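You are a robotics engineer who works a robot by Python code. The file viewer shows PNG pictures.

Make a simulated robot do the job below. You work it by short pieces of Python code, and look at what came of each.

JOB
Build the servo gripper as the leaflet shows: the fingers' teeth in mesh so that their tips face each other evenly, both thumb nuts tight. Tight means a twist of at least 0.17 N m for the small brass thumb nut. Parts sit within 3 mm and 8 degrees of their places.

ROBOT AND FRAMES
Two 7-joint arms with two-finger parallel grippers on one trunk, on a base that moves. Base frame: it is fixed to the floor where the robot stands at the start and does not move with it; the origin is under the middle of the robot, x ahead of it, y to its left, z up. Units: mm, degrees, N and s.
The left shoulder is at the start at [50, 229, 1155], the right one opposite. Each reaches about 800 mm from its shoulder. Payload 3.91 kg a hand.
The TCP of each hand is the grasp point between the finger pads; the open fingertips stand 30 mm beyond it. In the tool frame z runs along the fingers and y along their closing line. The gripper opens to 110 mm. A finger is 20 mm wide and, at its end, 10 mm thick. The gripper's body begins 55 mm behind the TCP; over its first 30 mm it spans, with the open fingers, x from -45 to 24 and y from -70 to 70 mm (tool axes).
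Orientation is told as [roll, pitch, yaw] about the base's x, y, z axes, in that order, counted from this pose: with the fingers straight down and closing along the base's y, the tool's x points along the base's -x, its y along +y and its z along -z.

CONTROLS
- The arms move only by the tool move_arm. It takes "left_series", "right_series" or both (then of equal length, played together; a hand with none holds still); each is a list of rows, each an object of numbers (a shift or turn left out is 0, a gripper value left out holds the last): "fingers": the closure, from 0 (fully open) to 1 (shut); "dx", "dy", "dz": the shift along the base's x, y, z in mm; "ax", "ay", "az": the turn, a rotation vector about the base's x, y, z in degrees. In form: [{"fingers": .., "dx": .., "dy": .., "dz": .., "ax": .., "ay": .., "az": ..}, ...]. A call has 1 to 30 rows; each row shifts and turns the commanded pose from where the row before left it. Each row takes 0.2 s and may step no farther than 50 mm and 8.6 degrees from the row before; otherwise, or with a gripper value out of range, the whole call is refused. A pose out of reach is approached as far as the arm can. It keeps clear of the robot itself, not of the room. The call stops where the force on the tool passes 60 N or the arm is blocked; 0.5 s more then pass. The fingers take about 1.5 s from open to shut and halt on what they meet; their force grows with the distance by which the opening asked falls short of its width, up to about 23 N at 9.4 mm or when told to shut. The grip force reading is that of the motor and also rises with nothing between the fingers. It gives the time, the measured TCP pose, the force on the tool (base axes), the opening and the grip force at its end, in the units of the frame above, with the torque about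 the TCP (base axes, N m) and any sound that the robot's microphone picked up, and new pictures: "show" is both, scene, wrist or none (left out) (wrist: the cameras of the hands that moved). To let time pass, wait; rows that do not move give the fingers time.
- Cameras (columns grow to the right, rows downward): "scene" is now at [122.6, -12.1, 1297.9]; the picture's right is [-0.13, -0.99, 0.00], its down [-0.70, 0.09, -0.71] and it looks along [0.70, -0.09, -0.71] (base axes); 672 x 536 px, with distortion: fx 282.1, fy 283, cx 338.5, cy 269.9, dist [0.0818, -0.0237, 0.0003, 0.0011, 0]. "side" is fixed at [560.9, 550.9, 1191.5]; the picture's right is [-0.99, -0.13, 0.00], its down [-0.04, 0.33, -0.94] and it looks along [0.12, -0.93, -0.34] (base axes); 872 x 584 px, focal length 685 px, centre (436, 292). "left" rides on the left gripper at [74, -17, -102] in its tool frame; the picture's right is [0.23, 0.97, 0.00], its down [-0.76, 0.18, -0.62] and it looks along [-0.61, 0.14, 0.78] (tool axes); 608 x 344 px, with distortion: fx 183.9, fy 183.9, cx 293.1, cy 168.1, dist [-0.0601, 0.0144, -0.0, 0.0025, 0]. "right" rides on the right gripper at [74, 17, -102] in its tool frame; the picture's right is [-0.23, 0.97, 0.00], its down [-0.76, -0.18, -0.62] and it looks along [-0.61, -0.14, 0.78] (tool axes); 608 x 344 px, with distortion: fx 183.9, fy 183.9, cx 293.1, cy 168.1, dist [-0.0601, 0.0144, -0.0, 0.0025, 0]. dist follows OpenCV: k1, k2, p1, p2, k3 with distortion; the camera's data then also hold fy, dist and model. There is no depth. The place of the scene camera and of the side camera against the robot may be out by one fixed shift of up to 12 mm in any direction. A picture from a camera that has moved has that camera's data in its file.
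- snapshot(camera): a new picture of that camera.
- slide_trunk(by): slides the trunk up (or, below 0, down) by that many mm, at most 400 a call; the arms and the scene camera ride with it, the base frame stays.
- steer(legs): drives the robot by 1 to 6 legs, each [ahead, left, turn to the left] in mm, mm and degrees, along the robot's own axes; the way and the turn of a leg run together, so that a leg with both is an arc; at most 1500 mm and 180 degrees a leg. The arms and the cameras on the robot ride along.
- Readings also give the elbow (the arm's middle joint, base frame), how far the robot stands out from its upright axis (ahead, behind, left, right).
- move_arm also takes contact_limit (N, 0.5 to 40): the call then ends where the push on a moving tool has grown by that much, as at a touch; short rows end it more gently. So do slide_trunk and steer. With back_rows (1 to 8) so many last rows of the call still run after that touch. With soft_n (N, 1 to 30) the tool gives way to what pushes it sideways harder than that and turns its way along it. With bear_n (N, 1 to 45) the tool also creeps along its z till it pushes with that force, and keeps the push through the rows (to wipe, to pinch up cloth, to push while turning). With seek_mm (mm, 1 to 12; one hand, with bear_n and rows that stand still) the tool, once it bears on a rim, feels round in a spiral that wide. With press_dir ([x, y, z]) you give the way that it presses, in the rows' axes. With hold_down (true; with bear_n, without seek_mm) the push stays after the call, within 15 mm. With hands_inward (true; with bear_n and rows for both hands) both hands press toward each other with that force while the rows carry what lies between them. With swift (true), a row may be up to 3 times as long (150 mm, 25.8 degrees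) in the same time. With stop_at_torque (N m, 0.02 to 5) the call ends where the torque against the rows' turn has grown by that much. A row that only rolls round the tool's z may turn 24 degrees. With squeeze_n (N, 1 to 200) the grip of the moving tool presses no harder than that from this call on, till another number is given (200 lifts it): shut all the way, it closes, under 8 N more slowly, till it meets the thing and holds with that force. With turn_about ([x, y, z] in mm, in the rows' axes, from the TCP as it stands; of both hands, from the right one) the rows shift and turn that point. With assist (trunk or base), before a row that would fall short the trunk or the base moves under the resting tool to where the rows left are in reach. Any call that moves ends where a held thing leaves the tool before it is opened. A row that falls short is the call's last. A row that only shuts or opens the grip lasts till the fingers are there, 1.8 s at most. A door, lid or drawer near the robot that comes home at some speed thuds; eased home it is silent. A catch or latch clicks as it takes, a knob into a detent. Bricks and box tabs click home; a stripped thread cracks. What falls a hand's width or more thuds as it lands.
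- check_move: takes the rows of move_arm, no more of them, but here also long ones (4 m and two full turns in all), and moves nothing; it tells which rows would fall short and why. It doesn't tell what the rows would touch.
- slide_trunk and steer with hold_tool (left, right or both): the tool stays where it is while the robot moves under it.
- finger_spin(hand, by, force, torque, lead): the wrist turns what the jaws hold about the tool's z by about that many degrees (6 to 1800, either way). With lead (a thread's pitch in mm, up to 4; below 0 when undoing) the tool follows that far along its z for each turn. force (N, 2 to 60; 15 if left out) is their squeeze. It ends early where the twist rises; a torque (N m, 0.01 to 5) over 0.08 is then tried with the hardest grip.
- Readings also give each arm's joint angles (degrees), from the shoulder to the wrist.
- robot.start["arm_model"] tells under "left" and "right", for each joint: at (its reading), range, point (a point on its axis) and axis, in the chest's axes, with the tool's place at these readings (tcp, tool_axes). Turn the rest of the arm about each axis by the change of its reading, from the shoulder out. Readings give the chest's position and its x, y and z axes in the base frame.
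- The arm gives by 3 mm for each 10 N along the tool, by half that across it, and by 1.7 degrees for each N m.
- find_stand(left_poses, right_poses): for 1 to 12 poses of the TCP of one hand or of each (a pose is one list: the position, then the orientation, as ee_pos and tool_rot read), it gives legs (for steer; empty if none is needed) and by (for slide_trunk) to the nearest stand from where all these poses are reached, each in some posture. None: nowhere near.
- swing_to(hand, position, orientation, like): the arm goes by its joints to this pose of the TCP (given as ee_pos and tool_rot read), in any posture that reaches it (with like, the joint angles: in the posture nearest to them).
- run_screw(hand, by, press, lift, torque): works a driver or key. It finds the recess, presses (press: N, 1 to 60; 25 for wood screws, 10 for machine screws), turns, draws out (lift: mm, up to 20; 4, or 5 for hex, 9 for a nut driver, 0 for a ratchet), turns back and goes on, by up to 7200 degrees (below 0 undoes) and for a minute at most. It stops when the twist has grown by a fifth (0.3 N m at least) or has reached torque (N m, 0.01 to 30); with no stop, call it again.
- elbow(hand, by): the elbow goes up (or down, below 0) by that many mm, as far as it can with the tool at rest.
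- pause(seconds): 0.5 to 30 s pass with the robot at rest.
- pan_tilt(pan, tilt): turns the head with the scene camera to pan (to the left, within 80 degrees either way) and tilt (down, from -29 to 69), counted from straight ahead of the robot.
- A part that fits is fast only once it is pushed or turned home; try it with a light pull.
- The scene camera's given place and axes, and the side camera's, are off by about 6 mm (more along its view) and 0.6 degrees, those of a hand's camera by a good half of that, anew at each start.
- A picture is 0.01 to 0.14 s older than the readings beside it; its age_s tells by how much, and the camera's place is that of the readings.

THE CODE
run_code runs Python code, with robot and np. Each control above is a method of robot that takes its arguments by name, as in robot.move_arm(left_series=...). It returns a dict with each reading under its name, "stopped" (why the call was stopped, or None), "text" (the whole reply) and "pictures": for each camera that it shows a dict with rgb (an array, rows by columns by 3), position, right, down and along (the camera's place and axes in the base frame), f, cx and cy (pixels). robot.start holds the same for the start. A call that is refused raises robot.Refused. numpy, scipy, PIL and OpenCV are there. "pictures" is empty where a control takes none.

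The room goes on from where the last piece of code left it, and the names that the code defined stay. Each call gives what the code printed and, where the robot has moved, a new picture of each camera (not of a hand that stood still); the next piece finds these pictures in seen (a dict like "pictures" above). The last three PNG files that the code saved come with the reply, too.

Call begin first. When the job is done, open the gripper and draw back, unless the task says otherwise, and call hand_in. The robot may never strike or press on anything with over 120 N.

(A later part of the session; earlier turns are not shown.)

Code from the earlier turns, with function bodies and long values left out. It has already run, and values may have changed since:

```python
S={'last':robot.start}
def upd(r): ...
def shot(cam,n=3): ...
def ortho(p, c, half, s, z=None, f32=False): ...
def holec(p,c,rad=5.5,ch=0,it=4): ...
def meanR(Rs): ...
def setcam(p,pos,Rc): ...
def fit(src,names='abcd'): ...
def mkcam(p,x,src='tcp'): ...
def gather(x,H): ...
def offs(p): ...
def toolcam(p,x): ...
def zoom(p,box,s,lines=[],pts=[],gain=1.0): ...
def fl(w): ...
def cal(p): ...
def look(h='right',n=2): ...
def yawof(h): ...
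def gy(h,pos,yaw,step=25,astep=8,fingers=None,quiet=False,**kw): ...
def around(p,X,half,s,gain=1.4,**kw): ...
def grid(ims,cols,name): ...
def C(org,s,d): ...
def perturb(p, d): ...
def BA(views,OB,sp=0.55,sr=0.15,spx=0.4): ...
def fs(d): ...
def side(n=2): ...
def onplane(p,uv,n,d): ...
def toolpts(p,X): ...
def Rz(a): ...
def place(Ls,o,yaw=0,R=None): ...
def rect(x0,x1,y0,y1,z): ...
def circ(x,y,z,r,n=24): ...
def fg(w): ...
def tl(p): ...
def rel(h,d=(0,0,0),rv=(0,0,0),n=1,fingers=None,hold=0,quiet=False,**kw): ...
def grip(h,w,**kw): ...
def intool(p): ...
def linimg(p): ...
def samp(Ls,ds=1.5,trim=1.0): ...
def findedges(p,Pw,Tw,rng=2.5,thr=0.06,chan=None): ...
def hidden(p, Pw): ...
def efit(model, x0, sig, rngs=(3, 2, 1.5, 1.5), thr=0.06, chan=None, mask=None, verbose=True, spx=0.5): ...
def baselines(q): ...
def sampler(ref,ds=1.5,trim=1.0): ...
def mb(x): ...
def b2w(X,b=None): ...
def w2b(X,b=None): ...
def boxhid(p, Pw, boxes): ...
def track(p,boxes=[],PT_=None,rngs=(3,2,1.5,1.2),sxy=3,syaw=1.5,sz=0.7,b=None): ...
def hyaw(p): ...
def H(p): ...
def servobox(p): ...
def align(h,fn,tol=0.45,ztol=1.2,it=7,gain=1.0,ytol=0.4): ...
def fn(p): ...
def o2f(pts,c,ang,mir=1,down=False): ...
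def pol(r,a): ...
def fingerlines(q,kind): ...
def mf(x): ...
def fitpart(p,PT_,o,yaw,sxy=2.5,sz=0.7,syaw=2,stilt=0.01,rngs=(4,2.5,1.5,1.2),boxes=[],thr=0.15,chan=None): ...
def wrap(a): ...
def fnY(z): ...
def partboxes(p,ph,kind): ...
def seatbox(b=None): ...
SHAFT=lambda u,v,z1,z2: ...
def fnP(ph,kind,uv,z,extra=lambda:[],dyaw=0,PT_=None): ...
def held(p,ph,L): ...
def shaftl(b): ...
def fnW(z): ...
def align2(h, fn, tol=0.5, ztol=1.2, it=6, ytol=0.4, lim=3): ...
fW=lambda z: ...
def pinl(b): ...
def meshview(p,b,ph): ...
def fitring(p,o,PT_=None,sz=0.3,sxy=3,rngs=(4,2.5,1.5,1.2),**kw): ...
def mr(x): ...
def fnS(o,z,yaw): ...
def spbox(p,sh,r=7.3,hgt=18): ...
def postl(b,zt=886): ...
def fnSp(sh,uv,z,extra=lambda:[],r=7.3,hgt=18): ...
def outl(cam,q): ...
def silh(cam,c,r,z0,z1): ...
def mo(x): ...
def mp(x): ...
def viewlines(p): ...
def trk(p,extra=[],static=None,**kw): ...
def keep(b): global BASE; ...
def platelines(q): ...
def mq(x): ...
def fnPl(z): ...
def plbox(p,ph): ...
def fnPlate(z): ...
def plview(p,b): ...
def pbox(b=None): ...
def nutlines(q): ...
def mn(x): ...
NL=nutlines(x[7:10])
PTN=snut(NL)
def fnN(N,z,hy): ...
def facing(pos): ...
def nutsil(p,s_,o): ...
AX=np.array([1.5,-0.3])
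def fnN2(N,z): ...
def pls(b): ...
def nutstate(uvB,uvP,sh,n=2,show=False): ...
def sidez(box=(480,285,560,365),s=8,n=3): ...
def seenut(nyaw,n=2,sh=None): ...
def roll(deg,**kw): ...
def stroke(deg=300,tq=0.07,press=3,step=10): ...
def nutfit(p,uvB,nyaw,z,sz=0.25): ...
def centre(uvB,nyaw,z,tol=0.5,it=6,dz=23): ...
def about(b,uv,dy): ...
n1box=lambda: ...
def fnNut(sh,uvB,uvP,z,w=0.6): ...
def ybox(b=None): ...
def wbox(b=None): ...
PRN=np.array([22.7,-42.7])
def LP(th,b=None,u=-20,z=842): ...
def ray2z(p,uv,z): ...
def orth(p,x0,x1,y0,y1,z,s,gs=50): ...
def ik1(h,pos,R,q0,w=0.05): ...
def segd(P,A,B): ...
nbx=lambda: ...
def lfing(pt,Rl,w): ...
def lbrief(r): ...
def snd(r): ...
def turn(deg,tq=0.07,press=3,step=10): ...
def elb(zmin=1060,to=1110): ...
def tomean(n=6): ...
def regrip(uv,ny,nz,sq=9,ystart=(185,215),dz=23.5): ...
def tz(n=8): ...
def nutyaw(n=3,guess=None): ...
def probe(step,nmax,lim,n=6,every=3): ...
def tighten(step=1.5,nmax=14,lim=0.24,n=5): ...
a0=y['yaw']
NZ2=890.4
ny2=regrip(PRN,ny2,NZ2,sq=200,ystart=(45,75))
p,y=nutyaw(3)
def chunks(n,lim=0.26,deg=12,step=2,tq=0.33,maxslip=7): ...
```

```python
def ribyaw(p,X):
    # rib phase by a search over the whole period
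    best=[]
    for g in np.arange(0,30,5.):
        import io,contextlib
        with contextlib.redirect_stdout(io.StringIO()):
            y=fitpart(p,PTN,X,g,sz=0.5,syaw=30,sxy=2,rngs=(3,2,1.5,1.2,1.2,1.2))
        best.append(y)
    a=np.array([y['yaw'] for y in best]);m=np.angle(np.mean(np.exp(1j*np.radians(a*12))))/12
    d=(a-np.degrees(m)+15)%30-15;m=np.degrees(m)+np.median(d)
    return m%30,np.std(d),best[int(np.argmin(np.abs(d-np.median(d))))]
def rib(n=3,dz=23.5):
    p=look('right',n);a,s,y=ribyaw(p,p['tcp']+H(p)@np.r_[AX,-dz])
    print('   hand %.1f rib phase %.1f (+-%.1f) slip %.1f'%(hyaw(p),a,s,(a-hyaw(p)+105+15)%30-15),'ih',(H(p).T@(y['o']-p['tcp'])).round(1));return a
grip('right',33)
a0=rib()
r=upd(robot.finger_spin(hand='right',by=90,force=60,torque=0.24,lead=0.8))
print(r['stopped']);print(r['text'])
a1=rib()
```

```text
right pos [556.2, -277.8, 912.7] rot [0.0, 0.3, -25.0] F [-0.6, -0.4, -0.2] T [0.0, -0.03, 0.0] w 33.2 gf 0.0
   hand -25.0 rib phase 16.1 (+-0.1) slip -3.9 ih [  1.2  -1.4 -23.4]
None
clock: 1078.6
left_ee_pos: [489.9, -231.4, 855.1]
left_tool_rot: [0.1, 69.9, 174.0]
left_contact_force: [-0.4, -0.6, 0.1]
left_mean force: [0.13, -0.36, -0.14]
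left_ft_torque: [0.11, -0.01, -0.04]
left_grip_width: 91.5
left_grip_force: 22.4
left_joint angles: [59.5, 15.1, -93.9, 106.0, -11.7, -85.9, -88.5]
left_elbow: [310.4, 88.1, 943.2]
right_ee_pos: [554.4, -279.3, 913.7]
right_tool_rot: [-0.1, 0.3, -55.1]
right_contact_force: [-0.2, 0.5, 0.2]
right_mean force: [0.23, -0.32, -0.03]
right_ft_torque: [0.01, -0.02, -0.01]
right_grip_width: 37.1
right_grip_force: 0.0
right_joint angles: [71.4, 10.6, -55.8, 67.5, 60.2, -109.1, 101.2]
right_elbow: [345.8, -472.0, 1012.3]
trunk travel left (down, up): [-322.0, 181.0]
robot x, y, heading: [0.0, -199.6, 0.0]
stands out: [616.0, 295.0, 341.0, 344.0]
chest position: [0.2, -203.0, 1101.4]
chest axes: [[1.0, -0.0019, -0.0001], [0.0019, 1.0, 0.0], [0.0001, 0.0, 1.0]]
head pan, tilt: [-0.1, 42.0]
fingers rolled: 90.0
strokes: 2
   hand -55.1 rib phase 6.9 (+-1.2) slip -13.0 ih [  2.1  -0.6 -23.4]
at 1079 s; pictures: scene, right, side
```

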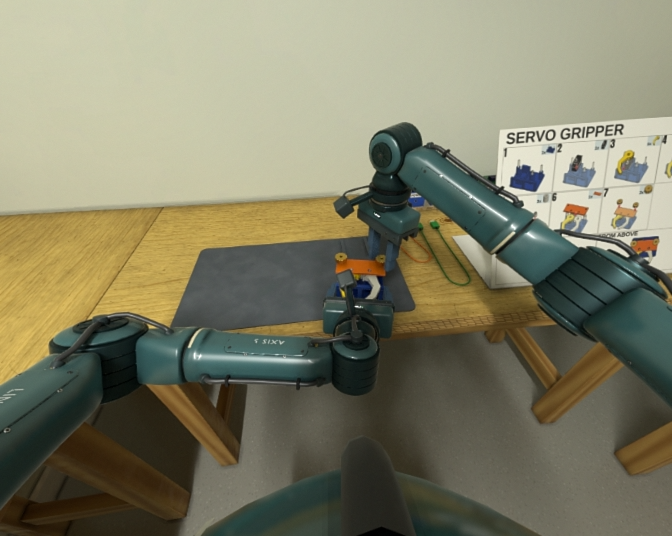

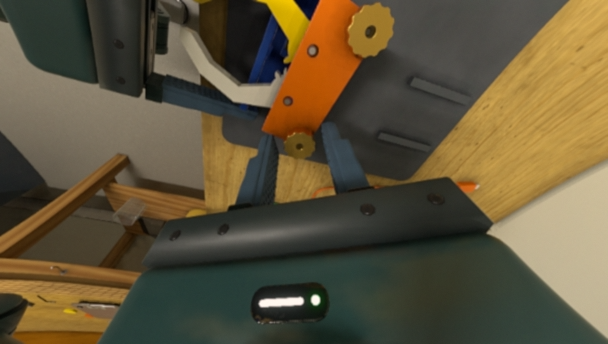

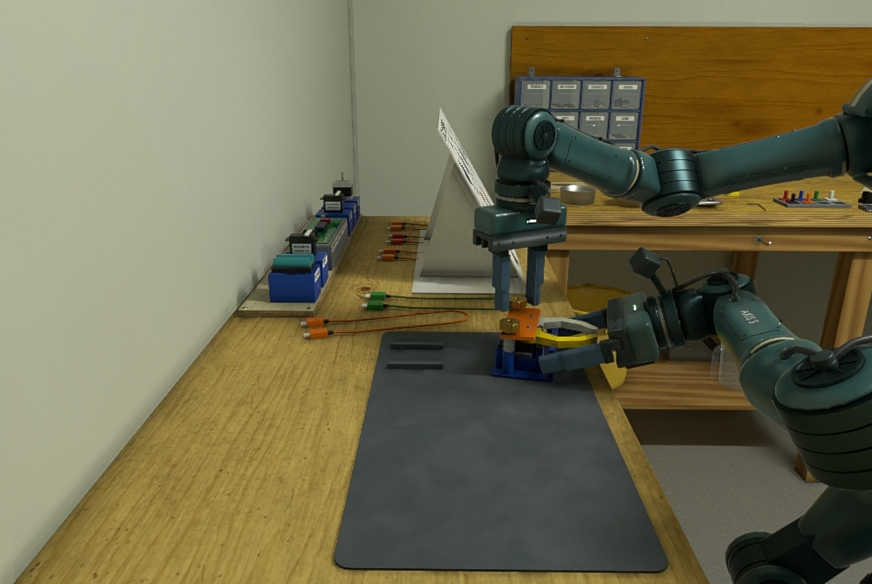

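```python
import io,contextlib
def quiet(f,*a,**k):
    with contextlib.redirect_stdout(io.StringIO()): return f(*a,**k)
def setgrip(uv,nz,ph,ynom,slip=0,dz=23.5,tol=0.6):
    # open jaws -> wanted rib phase in the hand, centre, close
    yt=ynom+((ph+105-slip-ynom+15)%30-15)
    d=yt-yawof('right')
    rel('right',(0,0,0),(0,0,d),n=max(2,int(abs(d)/10)+1),quiet=True)
    p,ok=quiet(centre,uv,ph,nz,tol=tol,dz=dz)
    quiet(grip,'right',0,squeeze_n=7);r=quiet(grip,'right',0,squeeze_n=200)
    return r
def trial(uv,nz,ph,T,deg=14,step=2,ynom=45,slip=0,dz=23.5):
    setgrip(uv,nz,ph,ynom,slip,dz)
    m0=tz(3)[0];y0=yawof('right')
    n=int(round(deg/step))
    r=upd(robot.move_arm(right_series=[dict(az=-step)]*n,stop_at_torque=T));snd(r)
    t=r['right_ft_torque'][2];tl=r['left_ft_torque'][2];st=r['stopped'];y1=yawof('right');F=r['right_contact_force']
    quiet(grip,'right',33)
    a=quiet(rib,3,dz);mv=(ph-a+8)%30-8
    print('T',T,'step',step,'start Tz %.2f'%m0,'hand turned %.1f'%(y0-y1),'nut moved %.1f'%mv,'end Tz',t,'left',tl,'F',F,'STOP '+st[:18] if st else 'no stop')
    return a
rel('right',(0,0,15),n=3,quiet=True);elb();rel('right',(0,0,0),(0,0,100),n=8,quiet=True)
quiet(centre,PRN,6.9,890.3,dz=38,tol=0.8);rel('right',(0,0,-14.5),n=4,quiet=True,contact_limit=3)
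ph=rib()
for T,step in ((0.17,2),(0.20,2),(0.23,2),(0.23,7)):
    ph=trial(PRN,890.3,ph,T,step=step)
```

```text
elbow [345.2, -478.5, 1031.1] -> [350.0, -499.9, 1110.1] None [555.3, -279.3, 928.0]
   left [490.1, -231.3, 855.1] F [1.0, -0.9, 0.0] T [0.11, -0.01, -0.02] w 91.5
   hand 44.9 rib phase 7.5 (+-0.1) slip 7.5 ih [  0.9  -0.5 -23.5]
T 0.17 step 2 start Tz 0.01 hand turned 13.6 nut moved 1.3 end Tz 0.07 left -0.12 F [1.6, -1.5, 0.5] no stop
T 0.2 step 2 start Tz 0.01 hand turned 13.8 nut moved 1.0 end Tz 0.06 left -0.06 F [-2.4, 0.7, 0.0] no stop
T 0.23 step 2 start Tz 0.04 hand turned 13.9 nut moved 0.6 end Tz 0.05 left -0.12 F [-0.2, 0.8, 0.3] no stop
T 0.23 step 7 start Tz 0.01 hand turned 13.9 nut moved 0.3 end Tz 0.06 left -0.14 F [1.4, -1.6, 0.7] no stop
at 1129 s; pictures: scene, right, side
```

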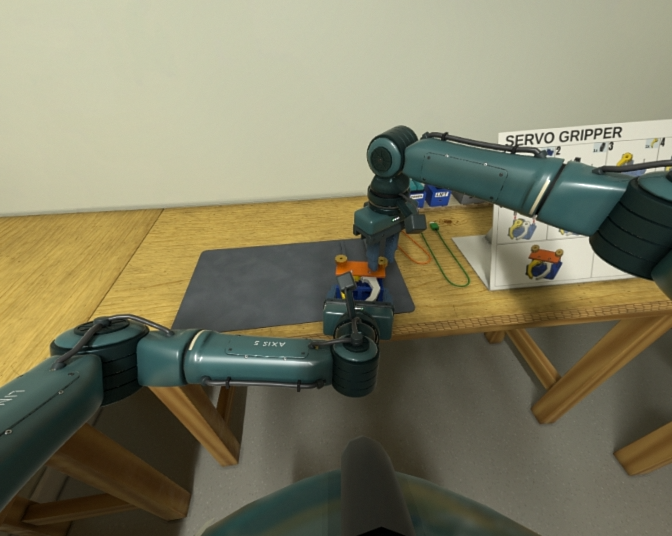

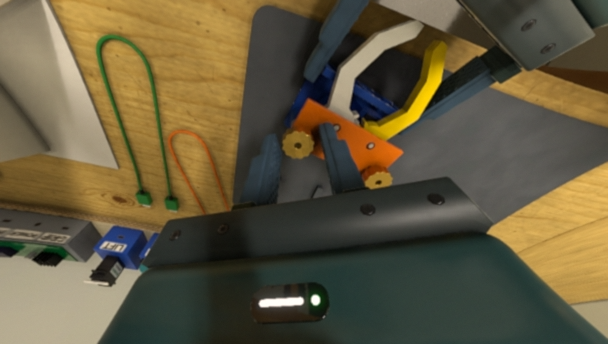

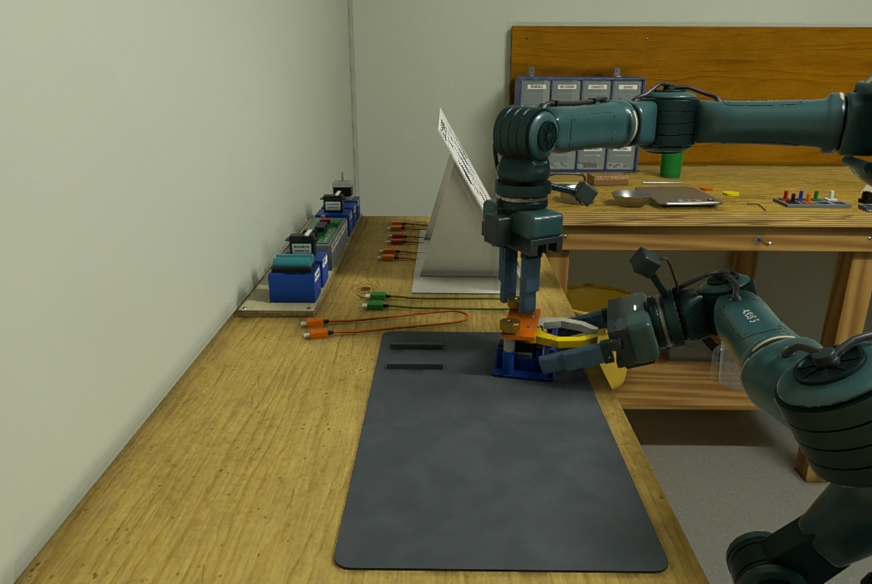

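```python
def centre2(uvB,nyaw,z,off=0,tol=0.6,it=6,dz=23.5):
    def fn(p):
        y=nutfit(p,uvB,nyaw,z)
        return y['o']-H(p)@np.r_[AX[0]+off,AX[1],-dz]-p['tcp'],0
    return align2('right',fn,tol=tol,ztol=1.0,it=it)
def rib2(off=0,dz=23.5,n=3):
    p=look('right',n);a,s,y=ribyaw(p,p['tcp']+H(p)@np.r_[AX[0]+off,AX[1],-dz]);S['ih']=H(p).T@(y['o']-p['tcp']);return a
def trial2(uv,nz,ph,T=0.24,deg=26,step=2,ynom=55,slip=0,dz=23.5,off=0,swift=False):
    yt=ynom+((ph+105-slip-ynom+15)%30-15);d=yt-yawof('right')
    cur=S.get('off',0);ta=Rz(yawof('right'))@np.array([cur,0,0])
    r=upd(robot.move_arm(right_series=[dict(az=float(d/4))]*4,turn_about=[float(v) for v in ta],contact_limit=4))
    p,ok=quiet(centre2,uv,ph,nz,off=off,dz=dz);S['off']=off;ih=S['y']['ih']
    quiet(grip,'right',0,squeeze_n=7);r=quiet(grip,'right',0,squeeze_n=200);w0=r['right_grip_width']
    m0=tz(3)[0];y0=yawof('right')
    ta=Rz(y0)@np.array([ih[0]-AX[0],0,0])
    n=int(round(deg/step));kw={'swift':True} if swift else {}
    r=upd(robot.move_arm(right_series=[dict(az=-step)]*n,stop_at_torque=T,turn_about=[float(v) for v in ta],**kw));snd(r)
    t=np.array(r['right_ft_torque']);F=np.array(r['right_contact_force']);tn=t[2]-np.cross(ta/1000,F)[2];st=r['stopped'];y1=yawof('right')
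    quiet(grip,'right',33)
    a=rib2(off,dz);mv=(ph-a+3)%30-3
    print('off',off,'dz',dz,'ih',ih.round(1),'w',w0,'T',T,'step',step,'Tz0 %.2f'%m0,'hand %.1f'%(y0-y1),'NUT %.1f'%mv,'end Tz %.2f'%tn,'F',F,'STOP '+st[:18] if st else 'no stop')
    return a
S['off']=0
ph=trial2(PRN,890.3,ph,dz=23.5)
ph=trial2(PRN,890.3,ph,dz=21.5)
ph=trial2(PRN,890.3,ph,dz=23.5,off=2.5)
ph=trial2(PRN,890.3,ph,dz=23.5,off=-2.5)
```

```text
off 0 dz 23.5 ih [  2.1  -0.3 -23.1] w 23.2 T 0.24 step 2 Tz0 -0.01 hand 25.3 NUT 2.8 end Tz 0.18 F [ 0.3 -1.  -0.4] no stop
off 0 dz 21.5 ih [  1.9   0.1 -22.4] w 23.5 T 0.24 step 2 Tz0 0.01 hand 25.6 NUT 2.9 end Tz 0.17 F [-0.5  0.6 -0.2] no stop
off 2.5 dz 23.5 ih [  4.2  -0.1 -24. ] w 23.4 T 0.24 step 2 Tz0 0.01 hand 25.3 NUT 2.2 end Tz 0.19 F [ 1.1 -2.1  0.7] no stop
off -2.5 dz 23.5 ih [ -1.4   0.  -23.7] w 23.6 T 0.24 step 2 Tz0 0.01 hand 25.6 NUT 1.7 end Tz 0.16 F [-0.5 -1.2  1. ] no stop
at 1183 s; pictures: scene, right, side
```

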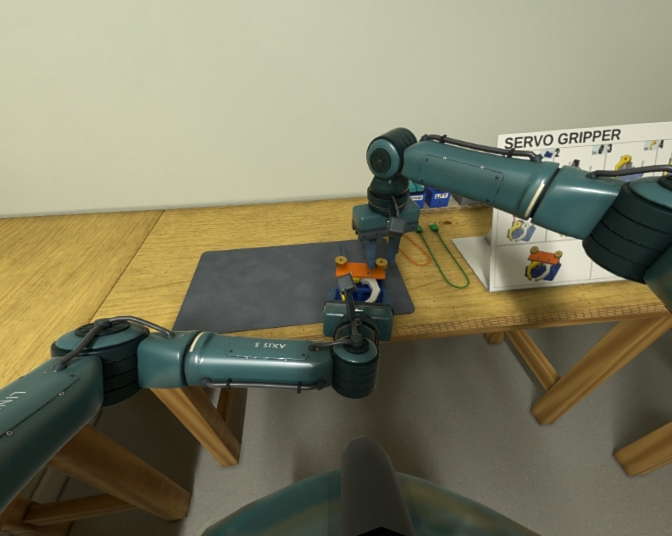

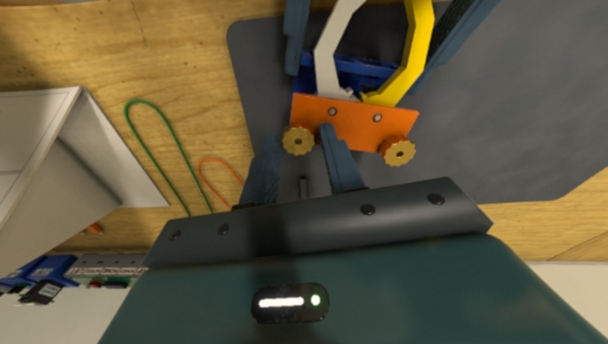

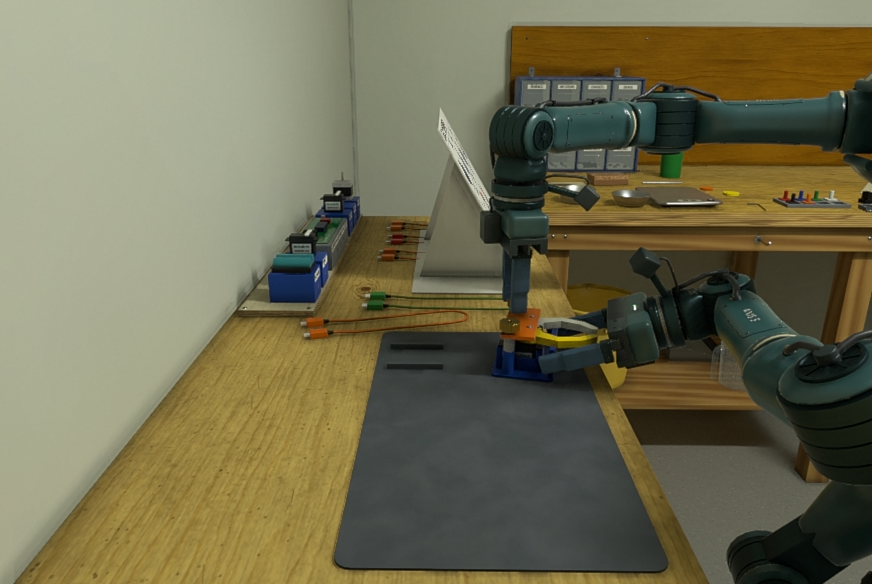

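```python
r=upd(robot.move_arm(right_series=[dict(az=10.0)]*4,turn_about=[float(v) for v in Rz(yawof('right'))@np.array([S['off'],0,0])],contact_limit=4))
p,ok=quiet(centre2,PRN,ph,890.3,off=0,dz=23);S['off']=0
ph=rib2(0,23)
quiet(grip,'right',0,squeeze_n=7);r=quiet(grip,'right',0,squeeze_n=200)
cum=0;y00=yawof('right');sl0=(ph-y00+105+15)%30-15
print('start yaw',y00,'slip',sl0)
for k in range(24):
    r=upd(robot.move_arm(right_series=[dict(az=-1.5)]*2));snd(r);t=[r['right_ft_torque'][2]];w=r['right_grip_width'];gf=r['right_grip_force'];F=r['right_contact_force']
    for i in range(2):
        r=upd(robot.move_arm(right_series=[{}]));t.append(r['right_ft_torque'][2])
    a=rib2(0,23,1);cum+=(ph-a+15)%30-15;ph=a;h=y00-yawof('right')
    print('hand %.1f nut %.1f slip %.1f'%(h,cum,sl0+h-cum),'Tz',t,'w',w,'gf',gf,'F',F)
```

```text
start yaw 55.5 slip 13.968239642589083
hand 3.0 nut 1.1 slip 15.8 Tz [0.12, 0.08, 0.09] w 23.2 gf 22.9 F [-0.3, -0.3, 0.7]
hand 6.0 nut 0.9 slip 19.1 Tz [0.05, 0.05, 0.04] w 23.0 gf 22.6 F [-0.3, 1.5, 0.0]
hand 8.9 nut 0.9 slip 22.0 Tz [0.15, 0.1, 0.05] w 23.0 gf 22.9 F [-0.5, 0.4, 1.1]
hand 11.9 nut 3.0 slip 22.9 Tz [0.18, 0.12, 0.1] w 23.1 gf 22.9 F [0.6, 1.9, 1.1]
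hand 15.1 nut 4.8 slip 24.3 Tz [0.23, 0.16, 0.11] w 23.5 gf 23.3 F [-2.0, 0.4, 0.5]
hand 17.8 nut 4.2 slip 27.6 Tz [0.16, 0.09, 0.06] w 23.1 gf 22.5 F [-3.0, 0.9, -0.5]
hand 21.0 nut 5.0 slip 30.0 Tz [0.18, 0.08, 0.11] w 23.2 gf 23.1 F [-1.5, 0.7, 3.0]
hand 24.0 nut 5.6 slip 32.4 Tz [0.11, 0.06, 0.12] w 23.2 gf 23.0 F [0.5, 1.3, 1.9]
hand 26.9 nut 4.5 slip 36.4 Tz [0.09, 0.09, 0.07] w 23.2 gf 22.5 F [0.1, -2.3, 0.9]
hand 30.0 nut 5.6 slip 38.3 Tz [0.08, 0.08, 0.05] w 23.2 gf 23.1 F [-0.6, -0.8, 0.6]
hand 33.1 nut 6.0 slip 41.1 Tz [0.07, 0.05, 0.04] w 23.1 gf 22.6 F [1.5, -1.1, -0.6]
hand 36.0 nut 6.1 slip 43.9 Tz [0.09, 0.09, 0.09] w 23.3 gf 22.9 F [1.0, -2.6, 1.7]
hand 39.3 nut 5.0 slip 48.3 Tz [0.07, 0.06, 0.09] w 23.2 gf 22.6 F [2.3, -2.1, -0.9]
hand 42.1 nut 6.2 slip 49.9 Tz [0.15, 0.14, 0.14] w 23.2 gf 22.7 F [2.1, -2.7, 0.7]
hand 45.1 nut 7.8 slip 51.3 Tz [0.14, 0.08, 0.08] w 23.2 gf 23.0 F [1.0, -1.0, 0.7]
hand 48.0 nut 8.6 slip 53.3 Tz [0.14, 0.1, 0.1] w 22.9 gf 22.2 F [1.3, -1.0, 1.8]
hand 51.1 nut 9.1 slip 56.0 Tz [0.11, 0.12, 0.1] w 22.9 gf 23.3 F [2.9, -1.7, 0.0]
hand 53.9 nut 8.4 slip 59.5 Tz [0.13, 0.07, 0.09] w 22.9 gf 22.3 F [0.5, -0.8, -0.7]
hand 57.5 nut 8.5 slip 62.9 Tz [0.05, 0.08, 0.08] w 23.1 gf 23.0 F [-0.4, -0.6, 0.2]
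hand 60.1 nut 8.6 slip 65.5 Tz [0.13, 0.04, 0.05] w 23.1 gf 22.9 F [0.7, -0.8, 1.0]
hand 62.9 nut 8.3 slip 68.5 Tz [0.12, 0.1, 0.1] w 23.1 gf 22.7 F [-1.0, -0.6, -0.6]
hand 66.1 nut 11.0 slip 69.1 Tz [0.17, 0.11, 0.06] w 23.2 gf 22.6 F [-0.6, -1.3, 0.3]
hand 69.1 nut 11.8 slip 71.3 Tz [0.2, 0.11, 0.09] w 23.2 gf 23.0 F [-0.6, -0.5, -0.3]
hand 72.0 nut 12.8 slip 73.2 Tz [0.19, 0.19, 0.11] w 23.5 gf 23.0 F [0.1, -0.3, -0.6]
at 1235 s; pictures: scene, right, side
```

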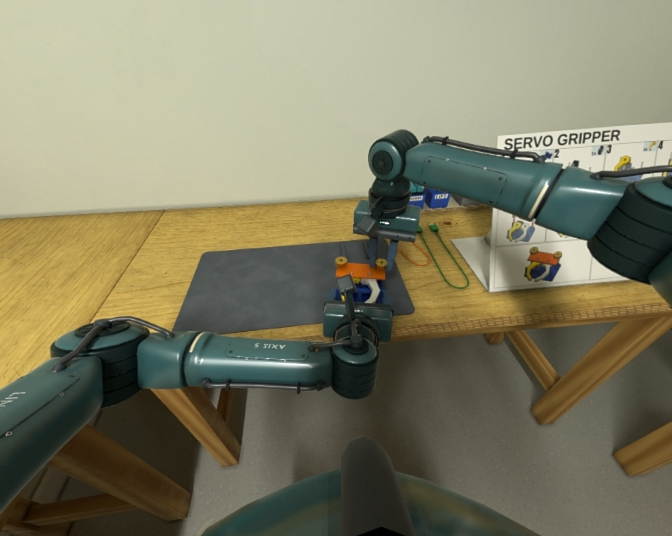

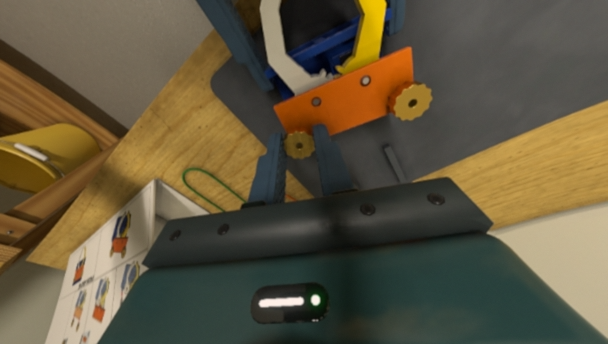

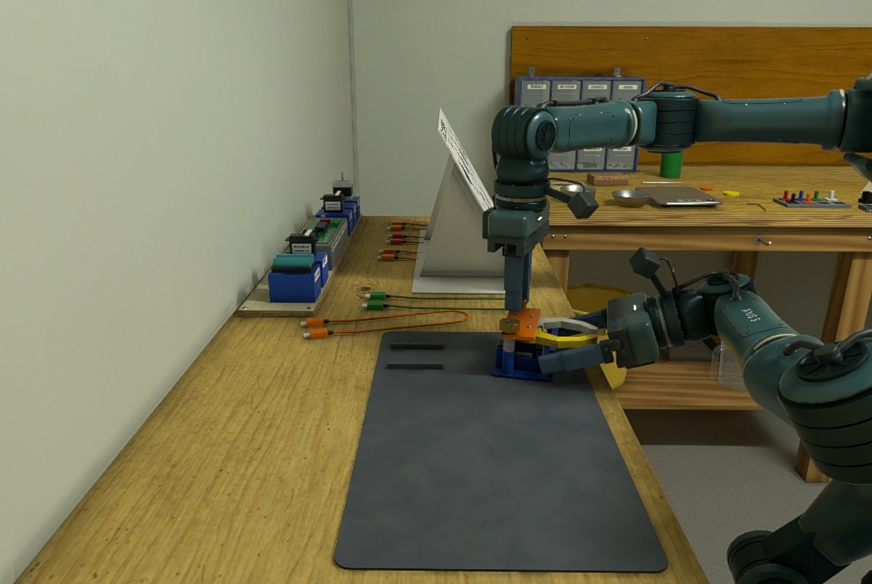

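```python
def longstroke(uv,nz,T,step,y_start=205,y_end=-92,dz=23.3):
    quiet(grip,'right',34)
    rel('right',(0,0,20),n=3,quiet=True)
    d=y_start-yawof('right');rel('right',(0,0,0),(0,0,d),n=max(2,int(abs(d)/14)+1),quiet=True)
    quiet(elb)
    ph=rib2(0,dz+20)
    quiet(centre2,uv,ph,nz,dz=dz+20,tol=0.9);rel('right',(0,0,-20),n=4,quiet=True,contact_limit=3)
    p,ok=quiet(centre2,uv,ph,nz,dz=dz,tol=0.5);ih=S['y']['ih']
    quiet(grip,'right',0,squeeze_n=7);r=quiet(grip,'right',0,squeeze_n=200)
    m0=tz(3)[0];y0=yawof('right');n=min(30,int((y0-y_end)/step))
    r=upd(robot.move_arm(right_series=[dict(az=-step)]*n,stop_at_torque=T));snd(r)
    print('T',T,'step',step,'ih',ih.round(1),'Tz0 %.2f'%m0,'turned %.0f'%(y0-yawof('right')),'end Tz',r['right_ft_torque'][2],'F',r['right_contact_force'],'z',r['right_ee_pos'][2],r['stopped'])
    lbrief(r);return r
r=longstroke(PRN,890.2,0.25,9.8)
r=longstroke(PRN,890.2,0.22,9.8)
r=longstroke(PRN,890.2,0.25,22)
grid([sidez()],1,'/tmp/a.png')
```

```text
T 0.25 step 9.8 ih [  1.2  -0.2 -22.4] Tz0 0.01 turned 294 end Tz 0.12 F [0.8, -0.1, 0.3] z 912.9 None
   left [490.7, -231.8, 855.3] F [0.0, -0.4, 0.0] T [0.08, -0.01, -0.18] w 91.5
T 0.22 step 9.8 ih [  1.8  -0.3 -23.6] Tz0 -0.00 turned 294 end Tz 0.07 F [-0.8, 0.1, 0.6] z 913.8 None
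   left [491.1, -231.8, 855.4] F [1.8, -0.5, 0.2] T [0.02, -0.06, -0.11] w 91.5
T 0.25 step 22 ih [  2.   -0.4 -24.1] Tz0 -0.01 turned 286 end Tz 0.19 F [-0.3, -0.9, -0.7] z 913.6 None
   left [491.2, -231.2, 855.3] F [1.1, 1.5, 0.0] T [0.03, -0.04, -0.1] w 91.5
at 1306 s; pictures: scene, right, side, a.png
```

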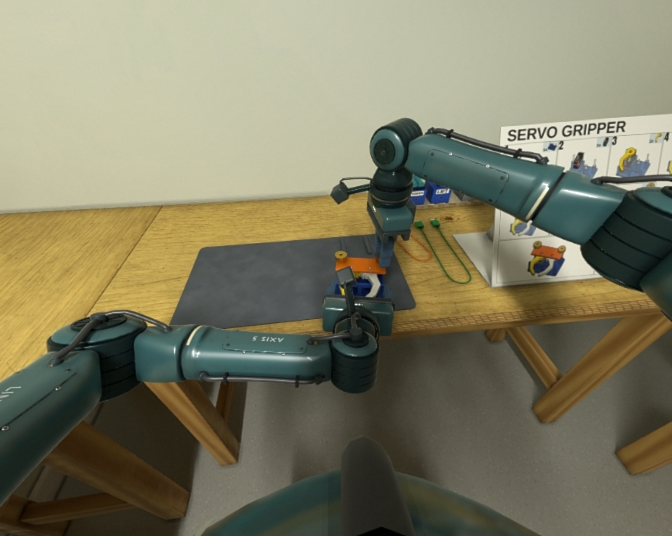

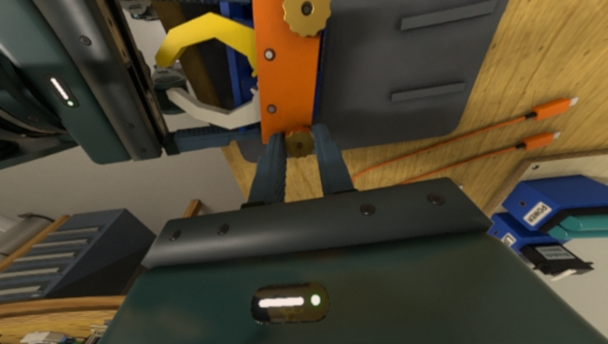

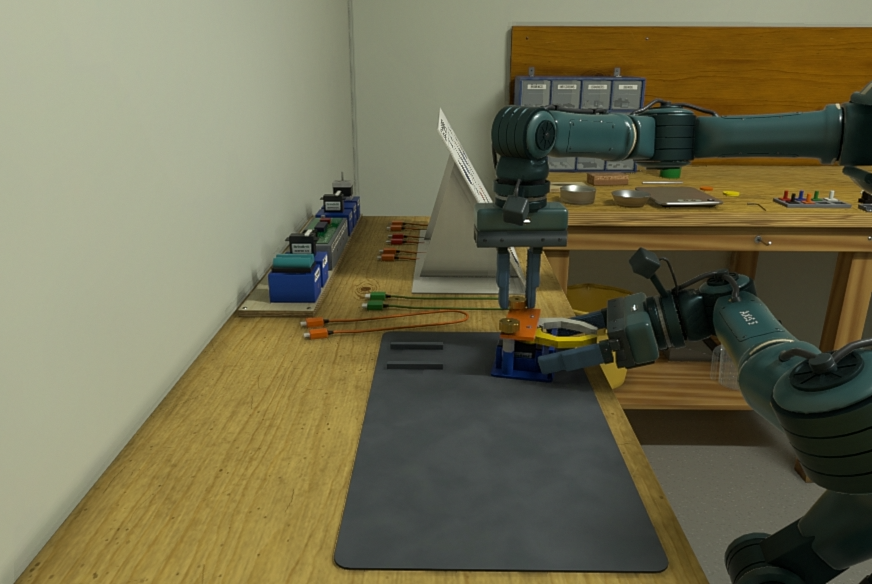

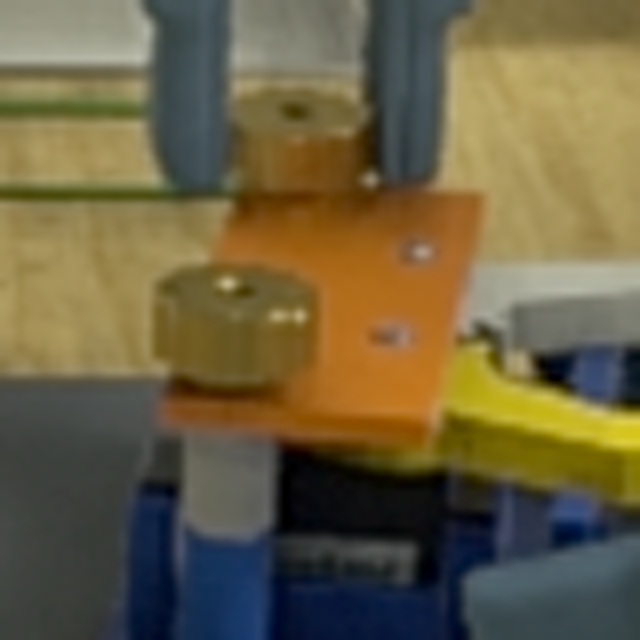

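```python
quiet(grip,'right',34)
rel('right',(0,0,4),(0,0,60),n=6,quiet=True)
ph=rib2(0,27.5)
p,ok=quiet(centre2,PRN,ph,890.2,dz=27.5,tol=0.5);print(S['y']['ih'])
quiet(grip,'right',0,squeeze_n=7);r=grip('right',0,squeeze_n=200)
tot=0
for k in range(10):
    r=upd(robot.move_arm(right_series=[dict(dz=-1.0)]));f0=r['right_contact_force'][2];tot+=1
    r=upd(robot.pause(seconds=0.5));rib2(0,27.5-0.0,1)
    print(k,'z',r['right_ee_pos'][2],'Fz first',f0,'mean',r['right_mean force'],'left',r['left_mean force'],'ih',S['ih'].round(2))
    if f0>22 or tot-f0*0.3>4.5: break
r=rel('right',(0,0,tot),n=4,fingers=None)
r=grip('right',34)
```

```text
[  1.1786435   -0.64751702 -27.63505017]
right pos [556.2, -280.1, 916.5] rot [-0.1, 0.2, -20.9] F [0.4, -1.4, -0.1] T [0.01, 0.02, -0.04] w 23.2 gf 22.4
0 z 916.6 Fz first -0.2 mean [1.83, -0.13, 0.14] left [0.03, 0.26, -0.17] ih [  0.92  -0.43 -27.47]
1 z 916.5 Fz first 1.7 mean [0.96, -0.47, 2.29] left [-0.19, -0.18, -0.26] ih [  0.99  -0.36 -27.51]
2 z 916.4 Fz first 5.9 mean [0.12, -0.23, 4.36] left [0.2, -0.19, -0.25] ih [  0.86  -0.4  -27.48]
3 z 916.4 Fz first 6.2 mean [-0.19, -2.28, 6.92] left [0.54, 0.55, -0.25] ih [  0.92  -0.41 -27.49]
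4 z 916.4 Fz first 8.8 mean [-0.51, -2.87, 7.82] left [0.68, 0.57, -0.13] ih [  0.94  -0.45 -27.48]
5 z 916.4 Fz first 9.7 mean [-0.35, -2.65, 10.48] left [0.73, 0.65, 0.06] ih [  0.92  -0.44 -27.48]
6 z 916.3 Fz first 10.9 mean [-0.55, -3.4, 11.09] left [0.81, 0.56, -0.08] ih [  1.18  -0.46 -27.49]
7 z 915.3 Fz first 11.1 mean [-0.57, -1.57, 11.48] left [0.59, 1.11, 0.09] ih [  1.82  -0.57 -27.44]
right pos [555.6, -279.5, 917.0] rot [-0.3, 0.1, -20.9] F [1.1, 0.5, -0.6] T [-0.06, -0.06, -0.06] w 23.2 gf 22.6
right pos [555.8, -279.4, 920.7] rot [-0.2, 0.1, -20.9] F [-0.4, -0.3, -1.0] T [0.0, -0.02, 0.01] w 34.1 gf 0.1
at 1324 s; pictures: scene, right, side
```

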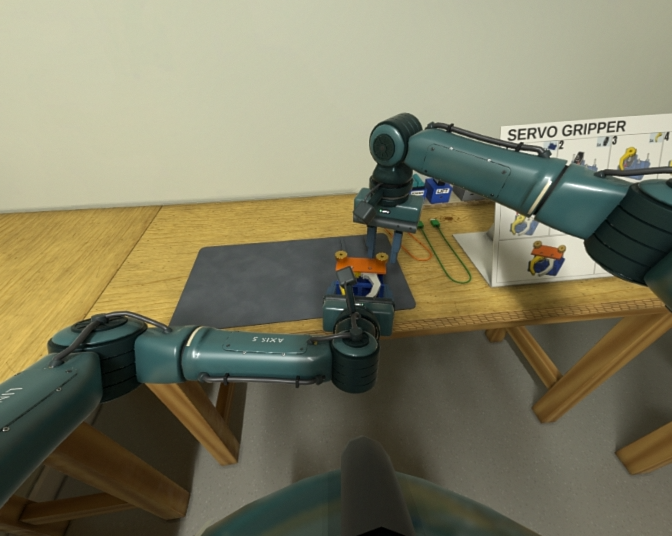

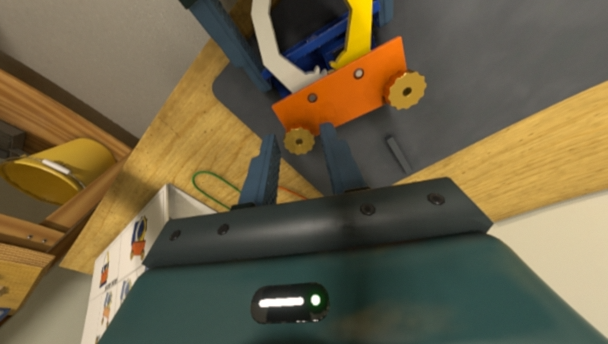

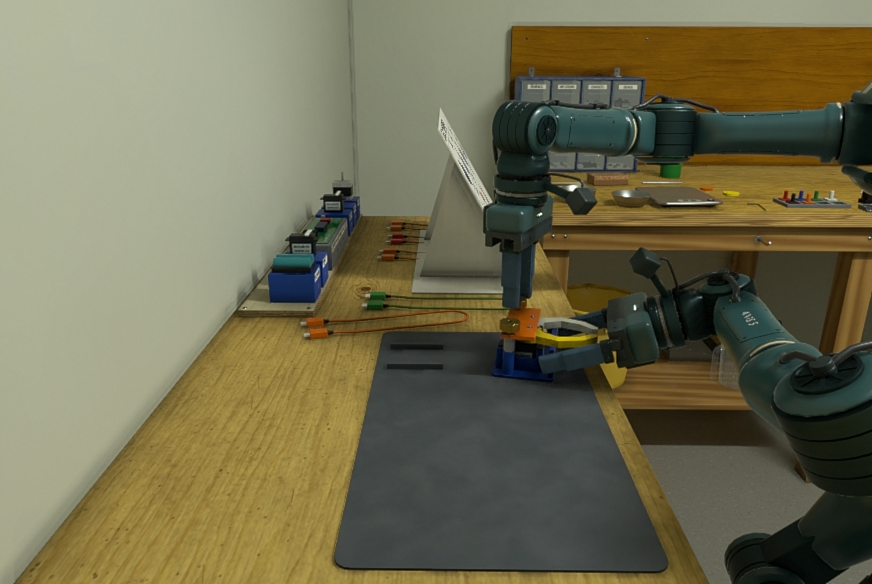

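```python
rel('right',(0,0,0),(0,0,75),n=6,quiet=True)
ph=rib2(0,30)
p,ok=quiet(centre2,PRN,ph,890.2,dz=23.3,tol=0.5);print(S['y']['ih'])
quiet(grip,'right',0,squeeze_n=7);r=grip('right',0,squeeze_n=200)
def slowmap(ncall,per=1.0,rows=5,dz=23.3,every=2):
    ph=rib2(0,dz);cum=0;y00=yawof('right');Ts=[];out=[]
    for k in range(ncall):
        r=upd(robot.move_arm(right_series=[dict(az=-per/rows)]*rows));snd(r);Ts.append(r['right_ft_torque'][2])
        if k%every==every-1:
            p=cal(shot('right',2));a,s,y=ribyaw(p,p['tcp']+H(p)@np.r_[AX,-dz]);cum+=(ph-a+15)%30-15;ph=a;h=y00-yawof('right')
            print('hand %.1f nut %.1f'%(h,cum),'Tz',Ts[-every:],'w',r['right_grip_width'],'F',r['right_contact_force'],'t',r['clock']);out.append((h,cum,np.mean(Ts[-every:])))
    return out
o=slowmap(40)
```

```text
[  1.27044099  -0.2567718  -22.53253099]
right pos [555.7, -278.5, 911.9] rot [-0.1, 0.1, 54.0] F [-0.2, 0.1, -0.9] T [-0.02, 0.0, -0.01] w 23.4 gf 22.1
hand 1.3 nut 1.0 Tz [0.12, 0.15] w 23.4 F [-0.3, -1.4, -0.1] t 1333.9
hand 3.6 nut 2.5 Tz [0.18, 0.16] w 23.4 F [-0.6, -1.1, -0.3] t 1336.6
hand 5.4 nut 3.6 Tz [0.05, 0.18] w 23.4 F [-0.8, -0.3, -0.2] t 1339.5
hand 7.6 nut 4.0 Tz [0.17, 0.09] w 23.5 F [-2.1, -1.1, 0.0] t 1342.4
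hand 9.7 nut 5.1 Tz [0.15, 0.08] w 23.5 F [-0.5, -0.5, -1.7] t 1344.9
hand 11.6 nut 6.6 Tz [0.05, 0.13] w 23.5 F [0.6, 0.0, -0.6] t 1347.5
hand 13.7 nut 8.0 Tz [0.14, 0.09] w 23.5 F [-0.5, -0.8, 1.4] t 1350.2
hand 15.9 nut 8.0 Tz [0.13, 0.07] w 23.5 F [0.5, -0.3, 0.3] t 1352.8
hand 17.8 nut 9.3 Tz [0.14, 0.03] w 23.5 F [0.0, 0.9, -1.2] t 1355.4
hand 19.8 nut 8.8 Tz [0.07, 0.07] w 23.4 F [-2.5, 2.3, -2.2] t 1357.6
hand 21.6 nut 8.6 Tz [0.07, 0.05] w 23.1 F [0.3, 0.4, -1.4] t 1359.8
hand 23.6 nut 8.7 Tz [0.01, 0.02] w 23.1 F [1.7, 0.2, -2.4] t 1362.1
hand 25.9 nut 8.5 Tz [0.07, 0.13] w 23.0 F [-0.3, 0.1, -2.5] t 1364.7
hand 27.5 nut 9.1 Tz [0.08, 0.1] w 23.0 F [0.4, -1.4, -0.6] t 1366.8
hand 29.7 nut 9.8 Tz [0.1, 0.07] w 23.0 F [1.5, -0.8, 0.2] t 1369.2
hand 31.7 nut 10.0 Tz [0.12, 0.13] w 23.0 F [2.3, 1.2, -1.3] t 1371.7
hand 33.4 nut 11.4 Tz [0.15, 0.17] w 23.0 F [-0.9, -1.7, -0.5] t 1374.2
hand 35.8 nut 12.9 Tz [0.14, 0.09] w 22.9 F [-0.3, -2.1, -0.2] t 1376.9
hand 37.6 nut 14.0 Tz [0.16, 0.13] w 22.9 F [2.1, -2.4, 0.1] t 1379.2
hand 39.3 nut 14.0 Tz [0.09, 0.1] w 23.0 F [-0.4, -0.5, 1.8] t 1381.5
at 1382 s; pictures: scene, right, side
```

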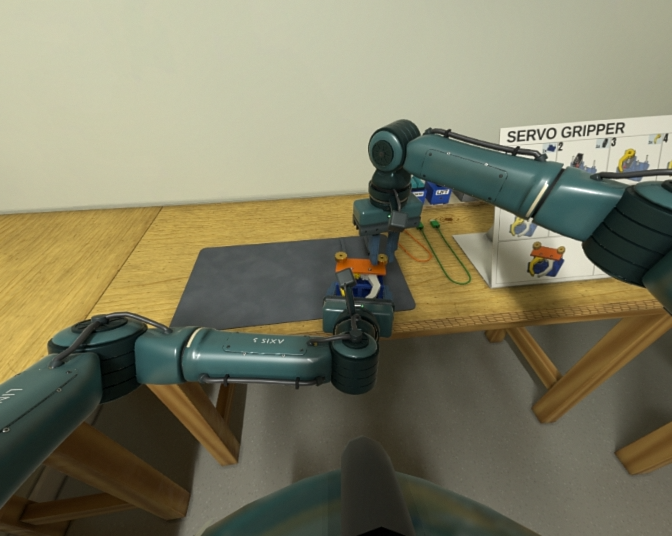

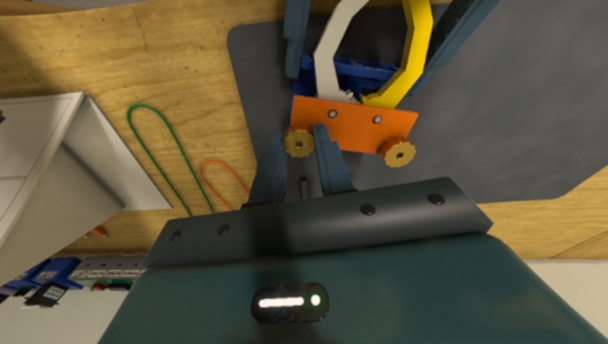

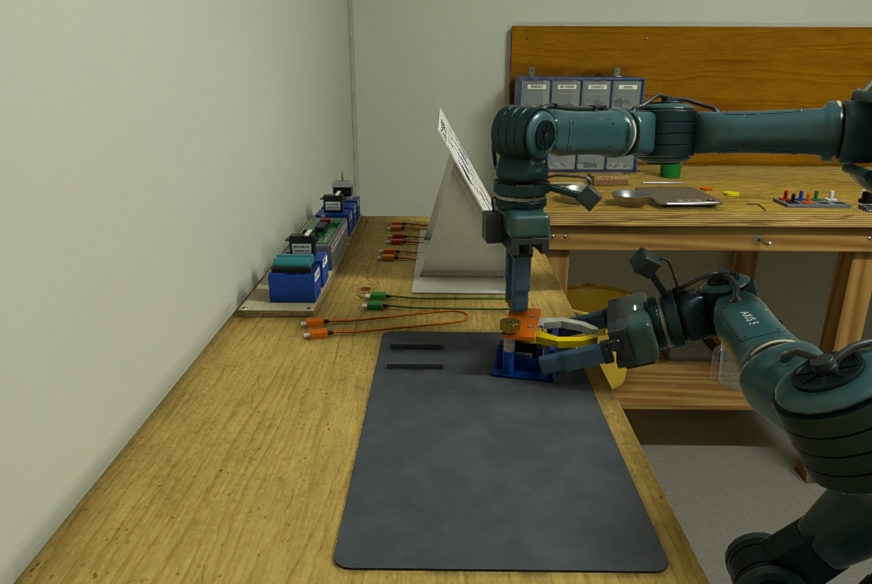

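```python
KEYS=set(l.split(':')[0] for l in S['last']['text'].split('\n'))|{'left_mean force','right_mean force',"right joints allow a turn about the tool's z of","left joints allow a turn about the tool's z of"}
def snd(r):
    s=[l for l in r['text'].split('\n') if l.split(':')[0] not in KEYS and 'stopped' not in l.lower() and l.strip()]
    if s: print('   NOTE',s)
print(KEYS)
grip('right',34)
rel('right',(0,0,45),n=6,contact_limit=4)
elb()
n2box=lambda:[(b2w((PRN[0],PRN[1],890.3)),np.eye(3),(-13.5,-13.5,-14),(13.5,13.5,0.5))]
S['xb']=n2box()
PLN=np.array([22.4,42.2]);NZ1=891.5
tgt=b2w((PLN[0],PLN[1],NZ1))-Rz(108)@np.r_[AX,-50]
gy('right',(tgt[0],tgt[1],958),108,step=12)
gy('right',tgt,108,step=8,contact_limit=4)
p=look('right',3);b=trk(p,nbx()+pbox());keep(b);print(b)
ph1,s,y=ribyaw(p,b2w((PLN[0],PLN[1],NZ1),b));print(ph1,s,w2b(y['o'],b))
p,ok=centre2(PLN,ph1,NZ1,dz=43.5,tol=0.8)
rel('right',(0,0,-20),n=5,contact_limit=3)
p,ok=centre2(PLN,ph1,NZ1,dz=23.5,tol=0.5)
y=S['y'];print(ok,y['ih'].round(2),y['ib'].round(2),round(y['yaw'],1),S['b'])
grid([sidez(),around(p,y['o'],32,10,lines=place(NL,y['o'],y['yaw']))],2,'/tmp/a.png')
```

```text
{'right_mean force', 'trunk travel left (down, up)', 'left_grip_width', 'robot x, y, heading', 'chest position', 'right_tool_rot', 'left_tool_rot', "left joints allow a turn about the tool's z of", 'right_grip_width', 'left_elbow', 'right_joint angles', 'clock', 'stands out', 'left_contact_force', 'right_ft_torque', 'right_ee_pos', 'right_elbow', 'left_mean force', 'left_grip_force', "right joints allow a turn about the tool's z of", 'head pan, tilt', 'right_grip_force', 'left_ee_pos', 'left_joint angles', 'right_contact_force', 'left_ft_torque', 'chest axes'}
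right pos [555.4, -277.4, 911.4] rot [-0.1, 0.3, 13.9] F [-0.4, 0.8, 0.6] T [0.02, 0.01, -0.01] w 34.3 gf 0.1
right pos [555.3, -278.7, 956.8] rot [-0.1, 0.2, 13.9] F [0.1, -1.0, 0.6] T [0.0, -0.01, 0.02] w 34.3 gf 0.0
right pos [563.9, -198.2, 958.8] rot [0.4, 0.1, 108.3] F [-0.4, -0.1, -0.1] T [0.01, 0.0, -0.01] w 34.3 gf 0.1
right pos [562.7, -195.2, 942.5] rot [-0.2, 0.3, 108.2] F [1.2, 0.9, -0.5] T [0.04, -0.02, -0.03] w 34.3 gf 0.1
edges 289 median px 0.22
{'o': array([ 535.4277793 , -235.33554682,   -1.02834449]), 'yaw': np.float64(-6.114714411029319)}
17.525852830861005 0.1588013882391347 [ 22.00664731  42.03964666 891.48474084]
edges 289 median px 0.25
edges 44 median px 0.17
0 need [-0.69 -1.59 -8.38  0.  ] tcp [ 562.5 -195.6  942.4]
edges 278 median px 0.25
edges 44 median px 0.1
1 need [ 1.41 -0.56  0.65  0.  ] tcp [ 560.6 -196.8  933.6]
edges 273 median px 0.22
edges 45 median px 0.13
2 need [-0.65  0.29  0.6   0.  ] tcp [ 563.  -198.1  933.7]
right pos [562.8, -199.6, 914.9] rot [-0.3, 0.2, 107.7] F [-0.1, -0.1, -0.1] T [0.0, -0.02, 0.03] w 34.3 gf 0.0
edges 253 median px 0.24
edges 48 median px 0.13
0 need [-0.73  0.54  0.11  0.  ] tcp [ 563.  -199.3  914.8]
edges 260 median px 0.23
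edges 47 median px 0.1
1 need [-0.78 -0.73  0.16  0.  ] tcp [ 562.8 -196.4  914.6]
edges 253 median px 0.24
edges 48 median px 0.1
2 need [-0.28  0.3   0.06  0.  ] tcp [ 563.2 -197.9  914.7]
True [  1.87  -0.12 -23.44] [ 22.32  42.2  891.5 ] 17.4 {'o': array([ 536.2836794 , -235.78046943,   -0.22858867]), 'yaw': np.float64(-5.990428981900695)}
at 1397 s; pictures: scene, right, side, a.png
```

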